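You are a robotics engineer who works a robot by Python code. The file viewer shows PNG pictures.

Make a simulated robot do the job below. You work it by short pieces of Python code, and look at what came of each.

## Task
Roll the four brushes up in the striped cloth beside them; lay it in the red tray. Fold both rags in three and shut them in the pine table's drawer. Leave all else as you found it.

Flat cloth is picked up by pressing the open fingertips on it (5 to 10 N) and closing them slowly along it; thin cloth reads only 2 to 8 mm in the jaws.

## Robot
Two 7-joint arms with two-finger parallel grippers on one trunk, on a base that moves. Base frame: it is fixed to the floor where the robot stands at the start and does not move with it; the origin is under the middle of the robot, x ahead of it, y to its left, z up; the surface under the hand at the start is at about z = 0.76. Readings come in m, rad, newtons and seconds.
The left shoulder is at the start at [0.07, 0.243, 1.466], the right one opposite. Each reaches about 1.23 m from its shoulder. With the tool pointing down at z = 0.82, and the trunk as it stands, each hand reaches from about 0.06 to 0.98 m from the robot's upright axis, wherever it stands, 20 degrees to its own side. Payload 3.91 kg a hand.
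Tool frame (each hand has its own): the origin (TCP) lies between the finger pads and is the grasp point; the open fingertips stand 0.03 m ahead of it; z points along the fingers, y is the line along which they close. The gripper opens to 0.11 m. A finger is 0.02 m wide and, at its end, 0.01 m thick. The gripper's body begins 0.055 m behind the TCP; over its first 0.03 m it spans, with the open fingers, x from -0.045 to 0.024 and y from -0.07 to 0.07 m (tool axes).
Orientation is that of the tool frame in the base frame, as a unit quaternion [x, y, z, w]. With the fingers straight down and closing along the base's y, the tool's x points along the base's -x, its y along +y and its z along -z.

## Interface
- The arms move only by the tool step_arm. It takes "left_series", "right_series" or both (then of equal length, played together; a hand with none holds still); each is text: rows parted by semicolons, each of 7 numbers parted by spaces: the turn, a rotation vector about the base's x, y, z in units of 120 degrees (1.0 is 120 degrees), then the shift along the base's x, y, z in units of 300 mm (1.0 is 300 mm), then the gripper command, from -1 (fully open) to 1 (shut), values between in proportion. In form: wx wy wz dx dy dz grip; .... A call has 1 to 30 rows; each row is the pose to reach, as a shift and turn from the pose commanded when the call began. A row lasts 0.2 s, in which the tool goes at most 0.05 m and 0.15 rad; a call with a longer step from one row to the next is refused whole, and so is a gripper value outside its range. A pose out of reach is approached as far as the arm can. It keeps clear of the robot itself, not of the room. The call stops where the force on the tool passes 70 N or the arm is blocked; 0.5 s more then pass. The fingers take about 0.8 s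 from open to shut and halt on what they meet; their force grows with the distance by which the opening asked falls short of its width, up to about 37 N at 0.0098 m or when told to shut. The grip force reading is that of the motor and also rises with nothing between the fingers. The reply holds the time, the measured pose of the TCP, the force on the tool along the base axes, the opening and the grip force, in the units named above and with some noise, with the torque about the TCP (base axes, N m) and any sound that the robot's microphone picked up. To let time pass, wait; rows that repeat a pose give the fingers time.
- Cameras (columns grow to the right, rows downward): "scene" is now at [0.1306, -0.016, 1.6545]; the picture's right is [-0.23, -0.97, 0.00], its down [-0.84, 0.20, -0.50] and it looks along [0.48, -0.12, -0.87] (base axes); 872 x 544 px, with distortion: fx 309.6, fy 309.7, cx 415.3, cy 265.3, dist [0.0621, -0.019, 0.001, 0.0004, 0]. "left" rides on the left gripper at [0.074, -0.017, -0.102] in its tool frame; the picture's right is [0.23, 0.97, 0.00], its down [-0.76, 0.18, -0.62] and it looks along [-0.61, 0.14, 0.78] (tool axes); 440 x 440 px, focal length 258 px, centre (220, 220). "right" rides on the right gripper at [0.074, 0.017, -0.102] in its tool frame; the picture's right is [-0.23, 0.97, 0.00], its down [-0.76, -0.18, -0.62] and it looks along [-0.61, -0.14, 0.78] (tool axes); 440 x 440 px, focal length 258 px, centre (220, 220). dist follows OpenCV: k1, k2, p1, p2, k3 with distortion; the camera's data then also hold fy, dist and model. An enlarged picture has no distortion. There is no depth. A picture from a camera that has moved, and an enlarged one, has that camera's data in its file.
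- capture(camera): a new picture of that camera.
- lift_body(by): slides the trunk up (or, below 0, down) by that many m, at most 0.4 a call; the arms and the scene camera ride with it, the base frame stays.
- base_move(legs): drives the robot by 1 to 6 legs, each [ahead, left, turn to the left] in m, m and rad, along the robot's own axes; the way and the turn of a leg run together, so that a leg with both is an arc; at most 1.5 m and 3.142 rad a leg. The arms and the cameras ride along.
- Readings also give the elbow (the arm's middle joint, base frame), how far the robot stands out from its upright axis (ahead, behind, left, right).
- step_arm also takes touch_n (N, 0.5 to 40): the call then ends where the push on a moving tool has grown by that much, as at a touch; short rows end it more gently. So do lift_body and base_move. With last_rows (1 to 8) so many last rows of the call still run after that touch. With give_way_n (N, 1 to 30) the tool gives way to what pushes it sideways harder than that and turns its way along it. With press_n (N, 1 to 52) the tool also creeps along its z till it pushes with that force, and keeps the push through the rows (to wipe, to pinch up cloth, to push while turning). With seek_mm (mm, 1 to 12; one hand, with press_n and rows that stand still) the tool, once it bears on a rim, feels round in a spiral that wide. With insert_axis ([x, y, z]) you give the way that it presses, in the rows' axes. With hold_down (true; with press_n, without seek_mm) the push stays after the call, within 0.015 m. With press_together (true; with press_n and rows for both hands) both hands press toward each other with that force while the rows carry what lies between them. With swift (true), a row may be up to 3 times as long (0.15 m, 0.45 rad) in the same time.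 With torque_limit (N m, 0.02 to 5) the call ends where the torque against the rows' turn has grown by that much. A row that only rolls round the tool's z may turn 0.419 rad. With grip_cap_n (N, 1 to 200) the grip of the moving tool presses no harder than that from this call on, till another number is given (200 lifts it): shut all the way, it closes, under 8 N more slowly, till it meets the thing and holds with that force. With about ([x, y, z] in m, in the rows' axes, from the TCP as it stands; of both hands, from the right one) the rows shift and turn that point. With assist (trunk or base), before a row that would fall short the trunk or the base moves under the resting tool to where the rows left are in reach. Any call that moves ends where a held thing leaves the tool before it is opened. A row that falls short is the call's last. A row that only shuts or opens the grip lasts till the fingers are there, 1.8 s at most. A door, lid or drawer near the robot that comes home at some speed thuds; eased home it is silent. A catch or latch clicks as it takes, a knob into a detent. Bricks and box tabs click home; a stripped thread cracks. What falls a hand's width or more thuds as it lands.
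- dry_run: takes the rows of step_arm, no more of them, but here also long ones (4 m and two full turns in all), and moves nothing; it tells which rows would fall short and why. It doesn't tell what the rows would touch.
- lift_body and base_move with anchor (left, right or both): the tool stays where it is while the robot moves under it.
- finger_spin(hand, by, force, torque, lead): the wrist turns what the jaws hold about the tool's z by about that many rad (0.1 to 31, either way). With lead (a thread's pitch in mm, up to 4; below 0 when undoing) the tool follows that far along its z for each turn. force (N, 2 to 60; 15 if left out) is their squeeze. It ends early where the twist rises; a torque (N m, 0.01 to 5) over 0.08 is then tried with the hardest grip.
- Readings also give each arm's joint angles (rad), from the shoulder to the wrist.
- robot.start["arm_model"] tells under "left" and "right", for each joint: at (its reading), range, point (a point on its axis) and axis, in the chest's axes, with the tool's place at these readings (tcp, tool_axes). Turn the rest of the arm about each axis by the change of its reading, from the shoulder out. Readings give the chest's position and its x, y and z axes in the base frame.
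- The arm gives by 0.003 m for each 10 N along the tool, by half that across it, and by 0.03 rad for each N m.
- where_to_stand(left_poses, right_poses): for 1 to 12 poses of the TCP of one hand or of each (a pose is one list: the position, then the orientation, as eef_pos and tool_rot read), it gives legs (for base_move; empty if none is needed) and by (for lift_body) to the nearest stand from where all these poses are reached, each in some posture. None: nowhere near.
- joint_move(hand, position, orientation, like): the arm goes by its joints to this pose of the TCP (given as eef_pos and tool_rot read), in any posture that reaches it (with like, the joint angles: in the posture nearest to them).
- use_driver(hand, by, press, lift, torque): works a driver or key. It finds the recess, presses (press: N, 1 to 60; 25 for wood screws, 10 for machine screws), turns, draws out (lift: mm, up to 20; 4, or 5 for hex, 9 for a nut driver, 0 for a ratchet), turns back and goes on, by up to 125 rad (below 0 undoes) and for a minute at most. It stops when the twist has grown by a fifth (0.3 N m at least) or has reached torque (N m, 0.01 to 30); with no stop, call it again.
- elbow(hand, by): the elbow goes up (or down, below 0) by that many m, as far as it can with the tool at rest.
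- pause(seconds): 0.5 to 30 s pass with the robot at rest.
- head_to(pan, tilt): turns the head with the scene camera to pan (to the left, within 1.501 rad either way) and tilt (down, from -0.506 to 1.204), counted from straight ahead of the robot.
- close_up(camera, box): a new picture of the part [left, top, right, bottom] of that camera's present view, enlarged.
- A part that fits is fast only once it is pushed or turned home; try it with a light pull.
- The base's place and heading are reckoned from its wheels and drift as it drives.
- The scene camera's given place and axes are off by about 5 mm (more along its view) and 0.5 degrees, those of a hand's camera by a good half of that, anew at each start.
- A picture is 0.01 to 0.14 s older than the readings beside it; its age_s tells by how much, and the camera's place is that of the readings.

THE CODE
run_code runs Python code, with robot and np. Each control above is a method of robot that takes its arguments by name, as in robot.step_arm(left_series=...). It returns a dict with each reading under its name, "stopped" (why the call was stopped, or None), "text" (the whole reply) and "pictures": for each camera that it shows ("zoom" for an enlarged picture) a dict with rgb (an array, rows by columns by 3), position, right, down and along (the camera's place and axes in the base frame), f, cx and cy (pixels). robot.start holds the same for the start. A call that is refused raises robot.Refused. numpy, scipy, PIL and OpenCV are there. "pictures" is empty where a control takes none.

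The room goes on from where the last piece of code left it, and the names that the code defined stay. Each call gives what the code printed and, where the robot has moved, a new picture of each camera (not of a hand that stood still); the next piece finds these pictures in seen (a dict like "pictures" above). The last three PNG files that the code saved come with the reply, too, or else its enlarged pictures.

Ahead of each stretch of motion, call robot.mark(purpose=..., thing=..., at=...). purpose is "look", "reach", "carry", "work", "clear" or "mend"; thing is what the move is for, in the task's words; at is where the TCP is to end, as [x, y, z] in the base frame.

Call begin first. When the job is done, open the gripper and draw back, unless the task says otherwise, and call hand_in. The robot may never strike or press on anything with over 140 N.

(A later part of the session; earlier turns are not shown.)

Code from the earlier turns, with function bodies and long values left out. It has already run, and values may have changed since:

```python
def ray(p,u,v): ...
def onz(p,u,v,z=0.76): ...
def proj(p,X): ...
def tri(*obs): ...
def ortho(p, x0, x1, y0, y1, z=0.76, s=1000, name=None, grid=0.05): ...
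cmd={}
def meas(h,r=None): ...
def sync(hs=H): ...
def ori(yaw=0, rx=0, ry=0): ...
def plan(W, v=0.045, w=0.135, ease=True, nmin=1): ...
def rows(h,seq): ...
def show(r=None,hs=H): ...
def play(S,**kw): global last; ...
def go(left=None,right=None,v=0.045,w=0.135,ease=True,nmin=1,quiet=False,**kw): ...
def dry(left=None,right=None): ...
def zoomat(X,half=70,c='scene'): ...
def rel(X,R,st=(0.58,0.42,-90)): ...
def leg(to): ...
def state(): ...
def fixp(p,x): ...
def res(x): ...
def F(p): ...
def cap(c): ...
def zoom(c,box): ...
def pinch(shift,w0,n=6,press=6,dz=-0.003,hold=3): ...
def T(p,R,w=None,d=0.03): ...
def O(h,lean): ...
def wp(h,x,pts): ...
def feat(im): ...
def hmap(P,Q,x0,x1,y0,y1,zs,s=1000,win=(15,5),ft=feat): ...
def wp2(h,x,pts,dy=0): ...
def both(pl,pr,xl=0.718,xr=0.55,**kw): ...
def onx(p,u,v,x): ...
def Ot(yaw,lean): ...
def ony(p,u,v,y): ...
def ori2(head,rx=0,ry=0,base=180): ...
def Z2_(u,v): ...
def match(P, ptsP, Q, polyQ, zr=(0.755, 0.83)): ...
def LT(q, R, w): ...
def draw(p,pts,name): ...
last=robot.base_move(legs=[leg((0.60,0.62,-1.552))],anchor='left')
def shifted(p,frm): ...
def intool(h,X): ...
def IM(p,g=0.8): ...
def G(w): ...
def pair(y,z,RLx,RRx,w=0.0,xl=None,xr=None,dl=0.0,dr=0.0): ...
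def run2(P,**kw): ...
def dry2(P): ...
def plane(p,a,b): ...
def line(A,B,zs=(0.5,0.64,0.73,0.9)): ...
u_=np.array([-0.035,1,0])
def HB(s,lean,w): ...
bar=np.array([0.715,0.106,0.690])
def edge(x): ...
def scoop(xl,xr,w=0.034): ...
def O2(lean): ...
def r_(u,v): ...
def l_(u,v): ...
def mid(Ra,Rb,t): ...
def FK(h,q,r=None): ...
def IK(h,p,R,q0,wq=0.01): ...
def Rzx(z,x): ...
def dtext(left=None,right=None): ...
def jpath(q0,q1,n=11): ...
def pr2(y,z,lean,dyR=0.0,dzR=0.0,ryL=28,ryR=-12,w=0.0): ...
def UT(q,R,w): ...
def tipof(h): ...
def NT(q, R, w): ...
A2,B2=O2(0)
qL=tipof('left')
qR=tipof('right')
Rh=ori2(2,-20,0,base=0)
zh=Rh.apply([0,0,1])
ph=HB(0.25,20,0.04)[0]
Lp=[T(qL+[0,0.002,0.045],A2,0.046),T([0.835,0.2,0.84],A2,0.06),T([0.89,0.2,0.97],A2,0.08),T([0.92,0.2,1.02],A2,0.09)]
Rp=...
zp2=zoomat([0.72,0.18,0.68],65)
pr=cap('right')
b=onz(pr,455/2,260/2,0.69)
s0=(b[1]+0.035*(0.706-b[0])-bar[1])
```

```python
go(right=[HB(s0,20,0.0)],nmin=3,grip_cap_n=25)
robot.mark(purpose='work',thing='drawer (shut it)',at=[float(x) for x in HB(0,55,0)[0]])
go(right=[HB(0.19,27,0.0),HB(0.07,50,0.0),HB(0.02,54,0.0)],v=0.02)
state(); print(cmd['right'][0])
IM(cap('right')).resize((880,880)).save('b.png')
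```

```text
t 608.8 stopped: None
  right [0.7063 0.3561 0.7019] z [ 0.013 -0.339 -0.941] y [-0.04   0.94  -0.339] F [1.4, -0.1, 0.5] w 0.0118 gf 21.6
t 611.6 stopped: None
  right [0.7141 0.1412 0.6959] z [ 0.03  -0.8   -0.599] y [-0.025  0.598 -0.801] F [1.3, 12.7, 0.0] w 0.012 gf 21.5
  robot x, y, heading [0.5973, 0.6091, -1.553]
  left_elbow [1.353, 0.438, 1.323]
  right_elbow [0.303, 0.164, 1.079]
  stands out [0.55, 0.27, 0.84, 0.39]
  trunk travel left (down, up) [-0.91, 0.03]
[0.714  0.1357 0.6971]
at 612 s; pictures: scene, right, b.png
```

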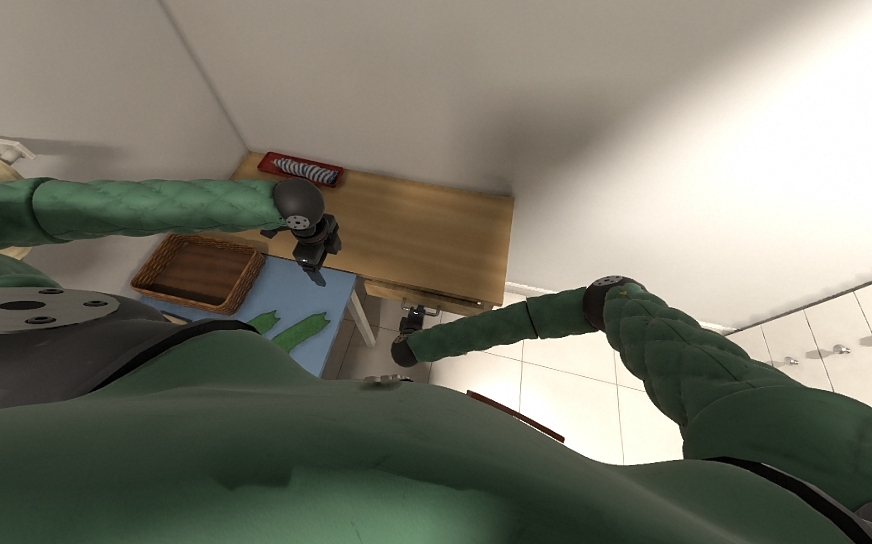

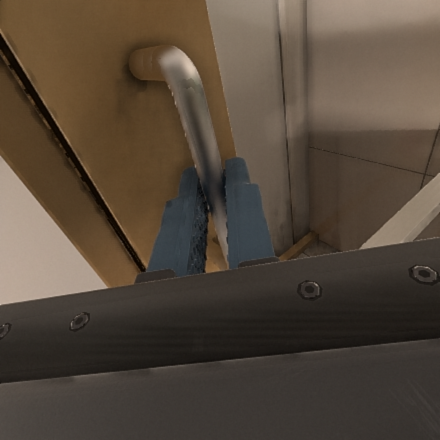

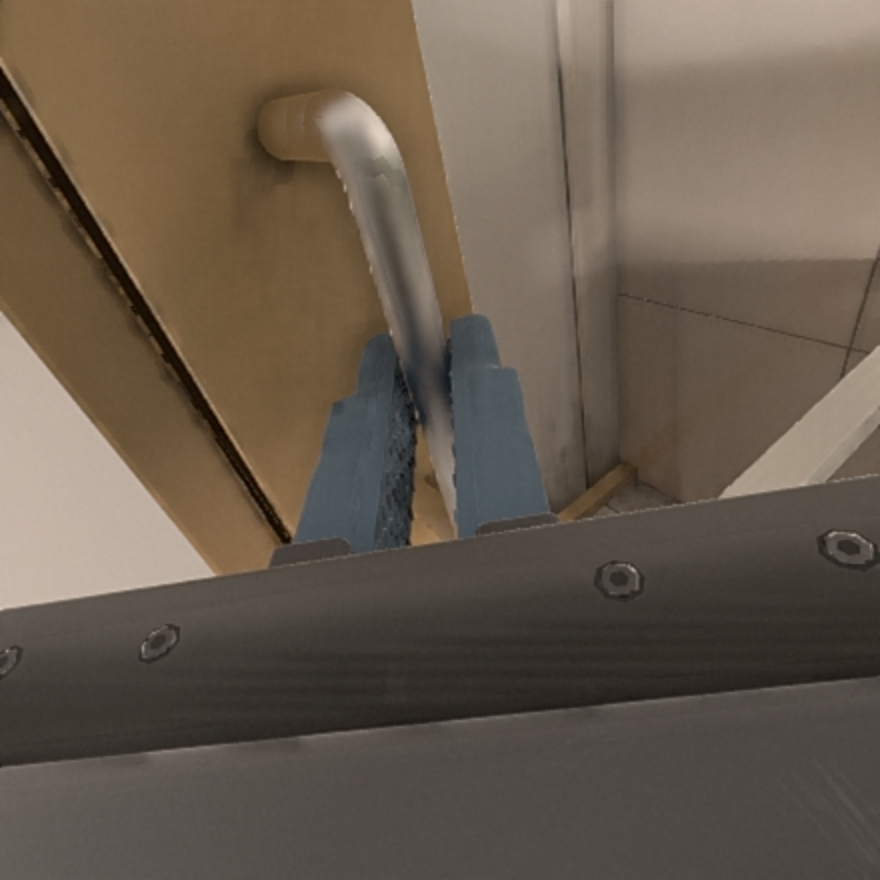

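```python
go(right=[HB(-0.014,55,0.0)],v=0.004,touch_n=8)
state(); print(HB(0,55,0)[0]); print([l for l in last['text'].split('\n') if 'stop' in l or 'click' in l or 'thud' in l])
IM(cap('right')).resize((880,880)).save('b.png')
IM(zoomat([0.72,0.08,0.72],70)).save('c.png')
```

```text
t 613.8 stopped: stopped in row 9 (right hand): the force on the tool changed by as much as was asked; the commanded pose now lies on the row's line, as far along as the tool got
  right [0.715  0.1161 0.6957] z [ 0.034 -0.808 -0.588] y [-0.027  0.587 -0.809] F [2.5, 1.6, 0.2] w 0.0118 gf 21.3
  robot x, y, heading [0.5973, 0.6089, -1.553]
  left_elbow [1.353, 0.438, 1.324]
  right_elbow [0.303, 0.157, 1.085]
  stands out [0.55, 0.27, 0.84, 0.39]
  trunk travel left (down, up) [-0.91, 0.03]
 ! heard: thud
[0.7147 0.1158 0.6969]
['heard: thud', 'stops so far: 1', "stopped in row 9 (right hand): the force on the tool changed by as much as was asked; the commanded pose now lies on the row's line, as far along as the tool got"]
at 614 s; pictures: scene, right, b.png, c.png
```

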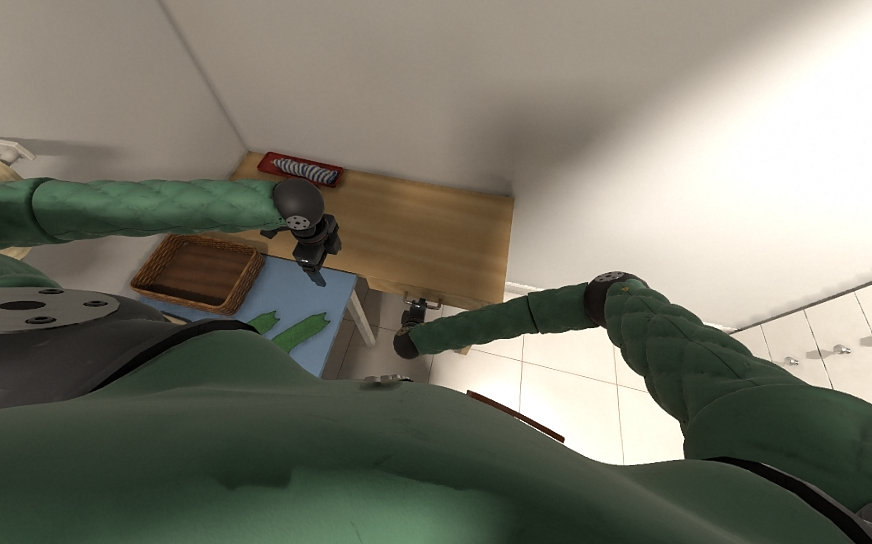

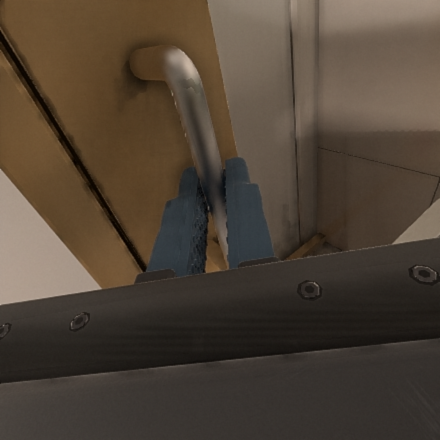

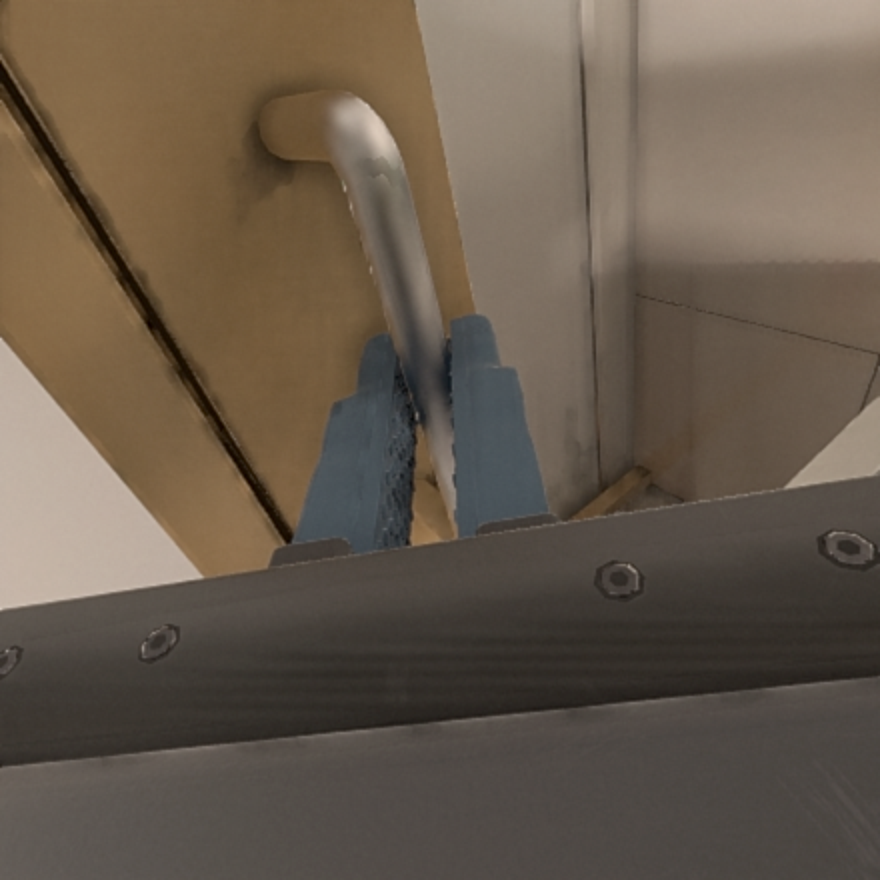

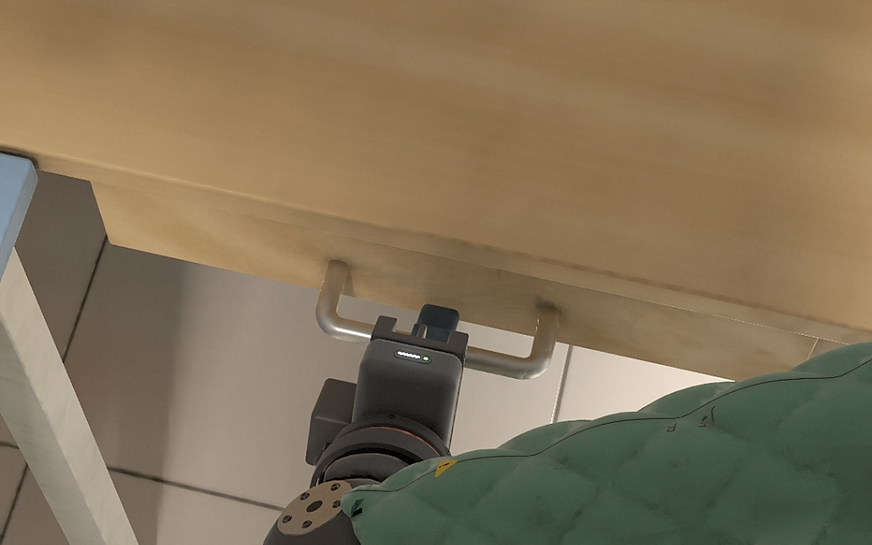

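```python
p_,R_=meas('right'); z_=R_.apply([0,0,1])
pend=T([0.55,0.22,1.0],ori2(2,-10,0,base=0),0.09)
Rp=[(p_-0.05*z_,R_,0.036),T([0.68,0.19,0.80],ori2(2,-42,0,base=0),0.06),pend]
print(dtext(right=Rp))
robot.mark(purpose='clear',thing='drawer handle',at=[float(x) for x in pend[0]])
go(right=[(p_,R_,0.034)],nmin=3,quiet=True,grip_cap_n=200)
go(right=Rp,v=0.04)
state()
IM(zoomat([0.72,0.08,0.72],70)).save('c.png')
IM(zoomat([1.15,-0.28,0.78],55)).resize((1744,1090)).save('b.png')
```

```text
(11, 'every row is in reach')
t 617.4 stopped: None
  right [0.549  0.2254 1.0312] z [ 0.003 -0.181 -0.983] y [-0.028  0.983 -0.181] F [0.0, -0.1, -0.1] w 0.0887 gf 0.0
  robot x, y, heading [0.5973, 0.6091, -1.553]
  left_elbow [1.354, 0.441, 1.3259]
  right_elbow [0.063, 0.139, 1.249]
  stands out [0.57, 0.27, 0.84, 0.63]
  trunk travel left (down, up) [-0.91, 0.03]
at 617 s; pictures: scene, right, c.png, b.png
```

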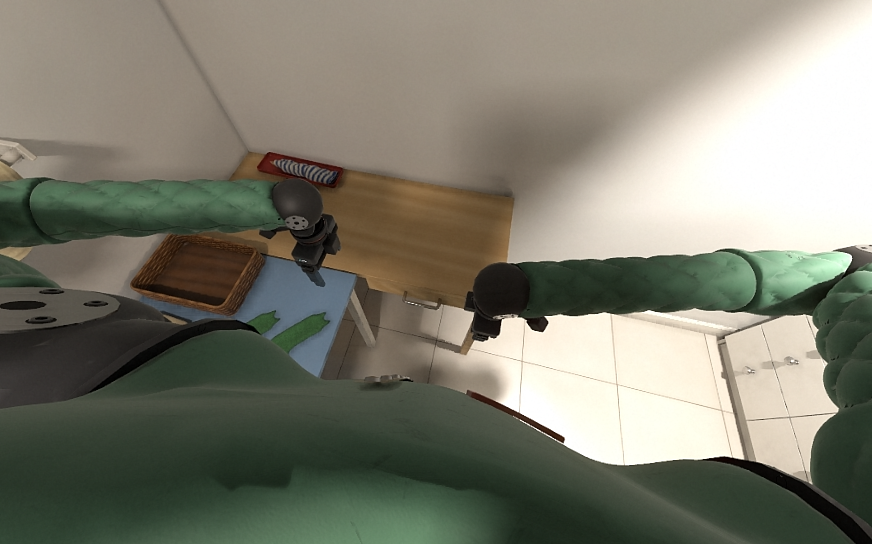

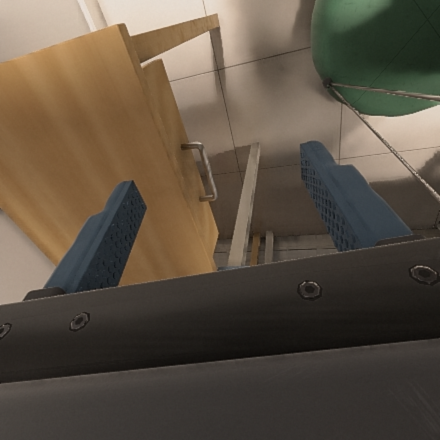

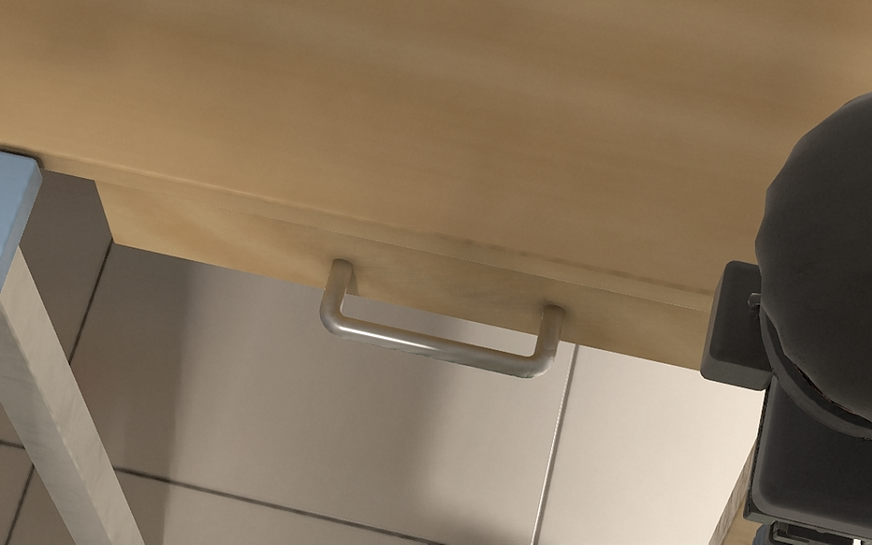

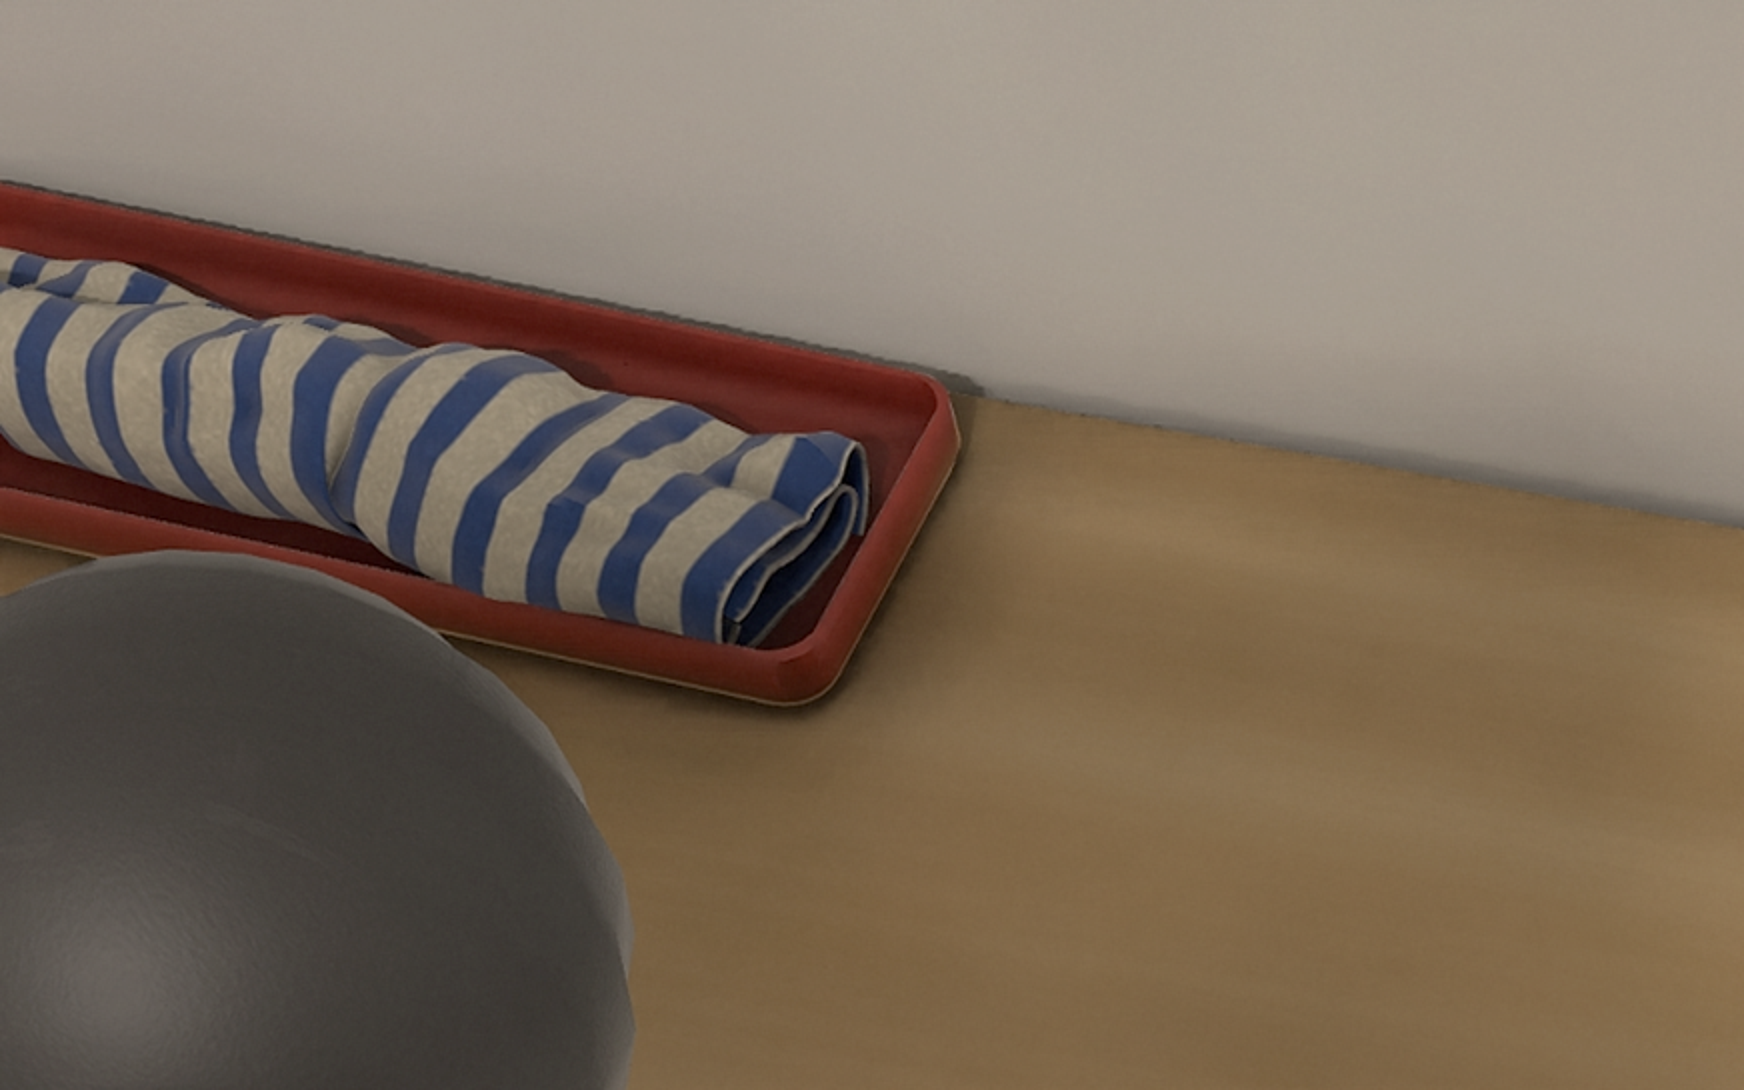

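```python
IM(zoom('scene',[245,130,365,205])).resize((1744,1090)).save('b.png')
IM(zoom('scene',[110,210,380,378])).save('c.png')
show()
```

```text
t 617.4 stopped: None
  left [0.9199 0.2001 1.0492] z [-0.004 -0.    -1.   ] y [ 0.034 -0.999 -0.   ] F [0.3, -0.8, 0.1] w 0.0905 gf 0.1
  right [0.549  0.2254 1.0312] z [ 0.003 -0.181 -0.983] y [-0.028  0.983 -0.181] F [0.0, -0.1, -0.1] w 0.0887 gf 0.0
at 617 s; pictures: b.png, c.png
```

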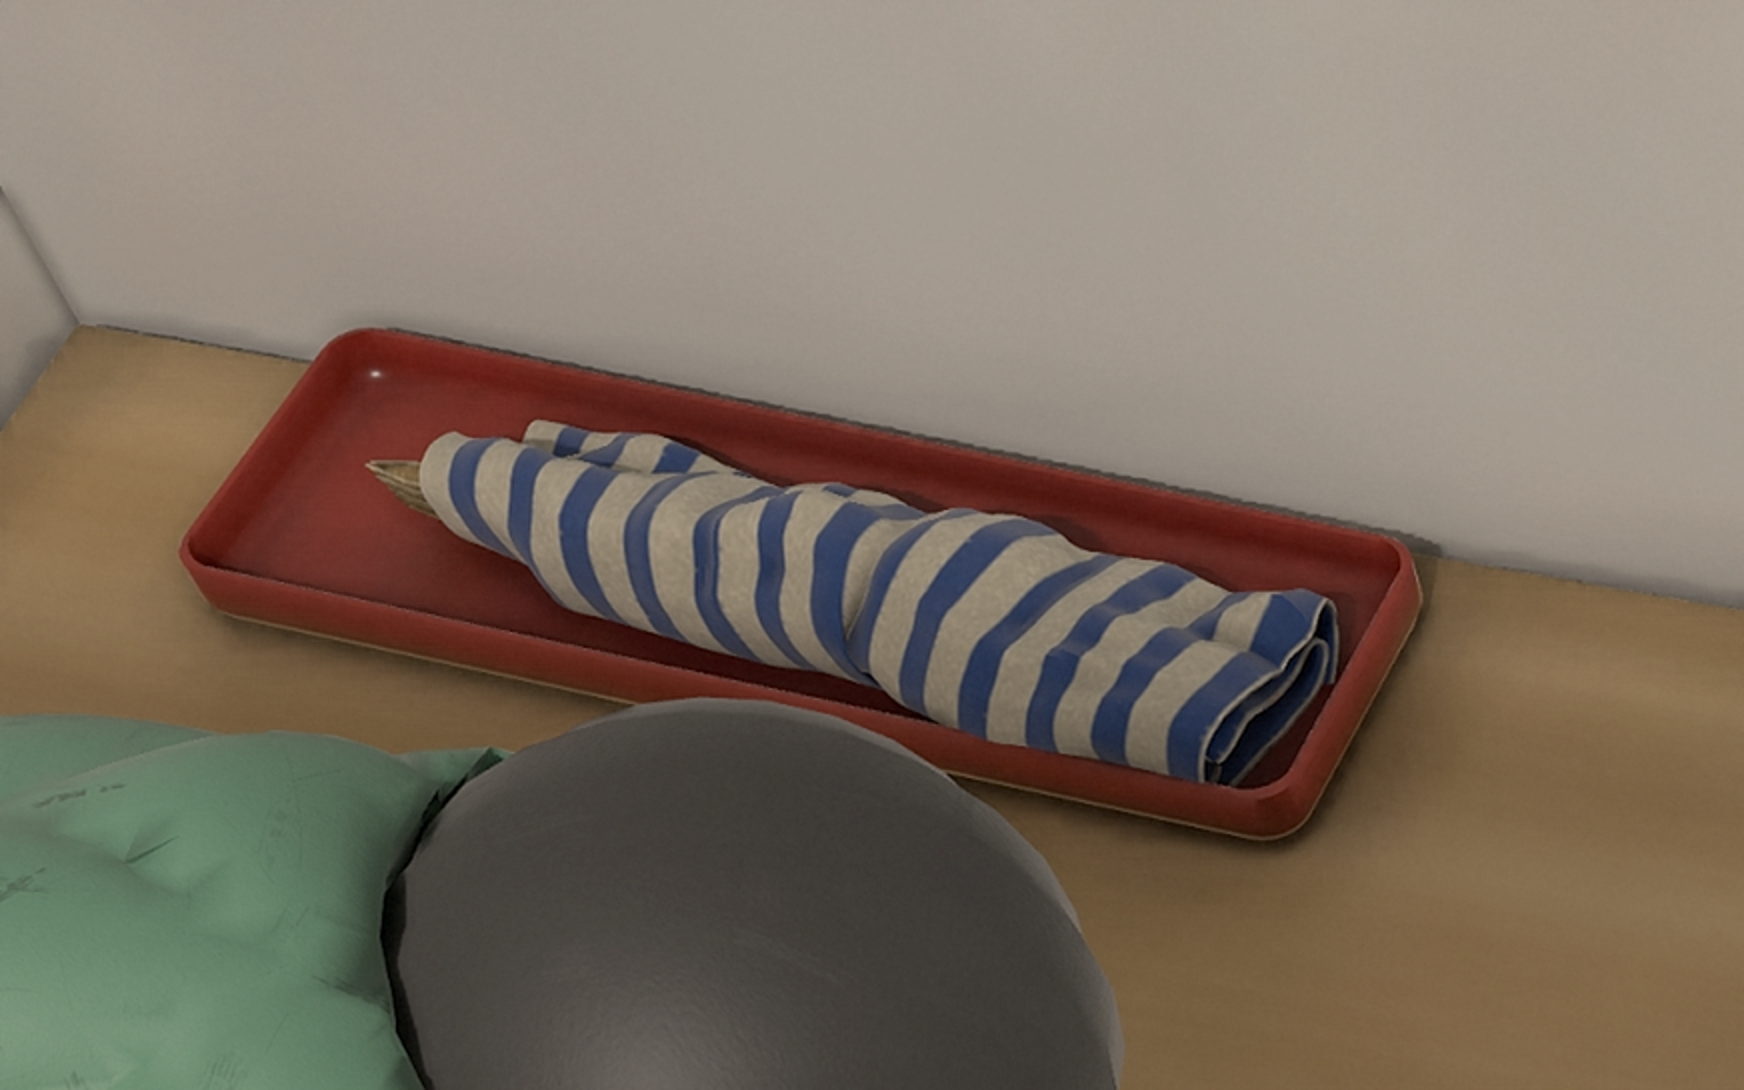

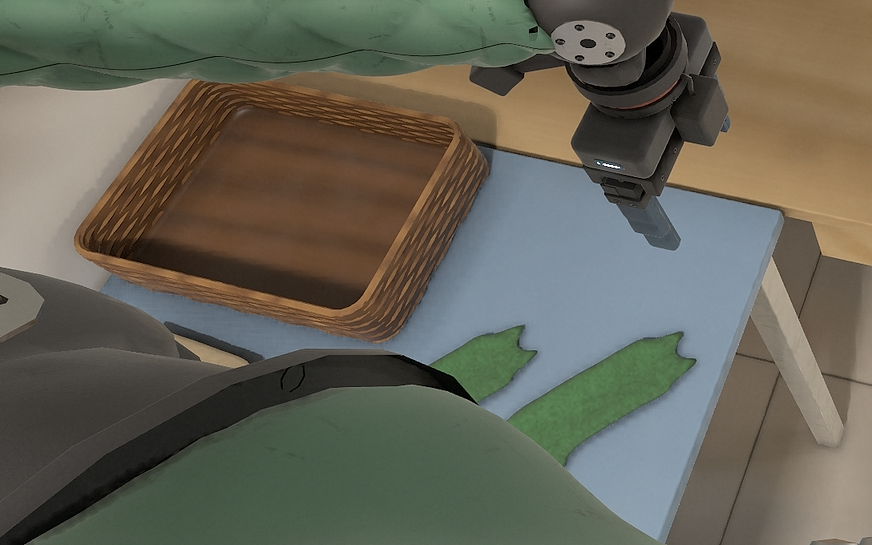

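Request:
hand_in()

```text
Handed in.
```

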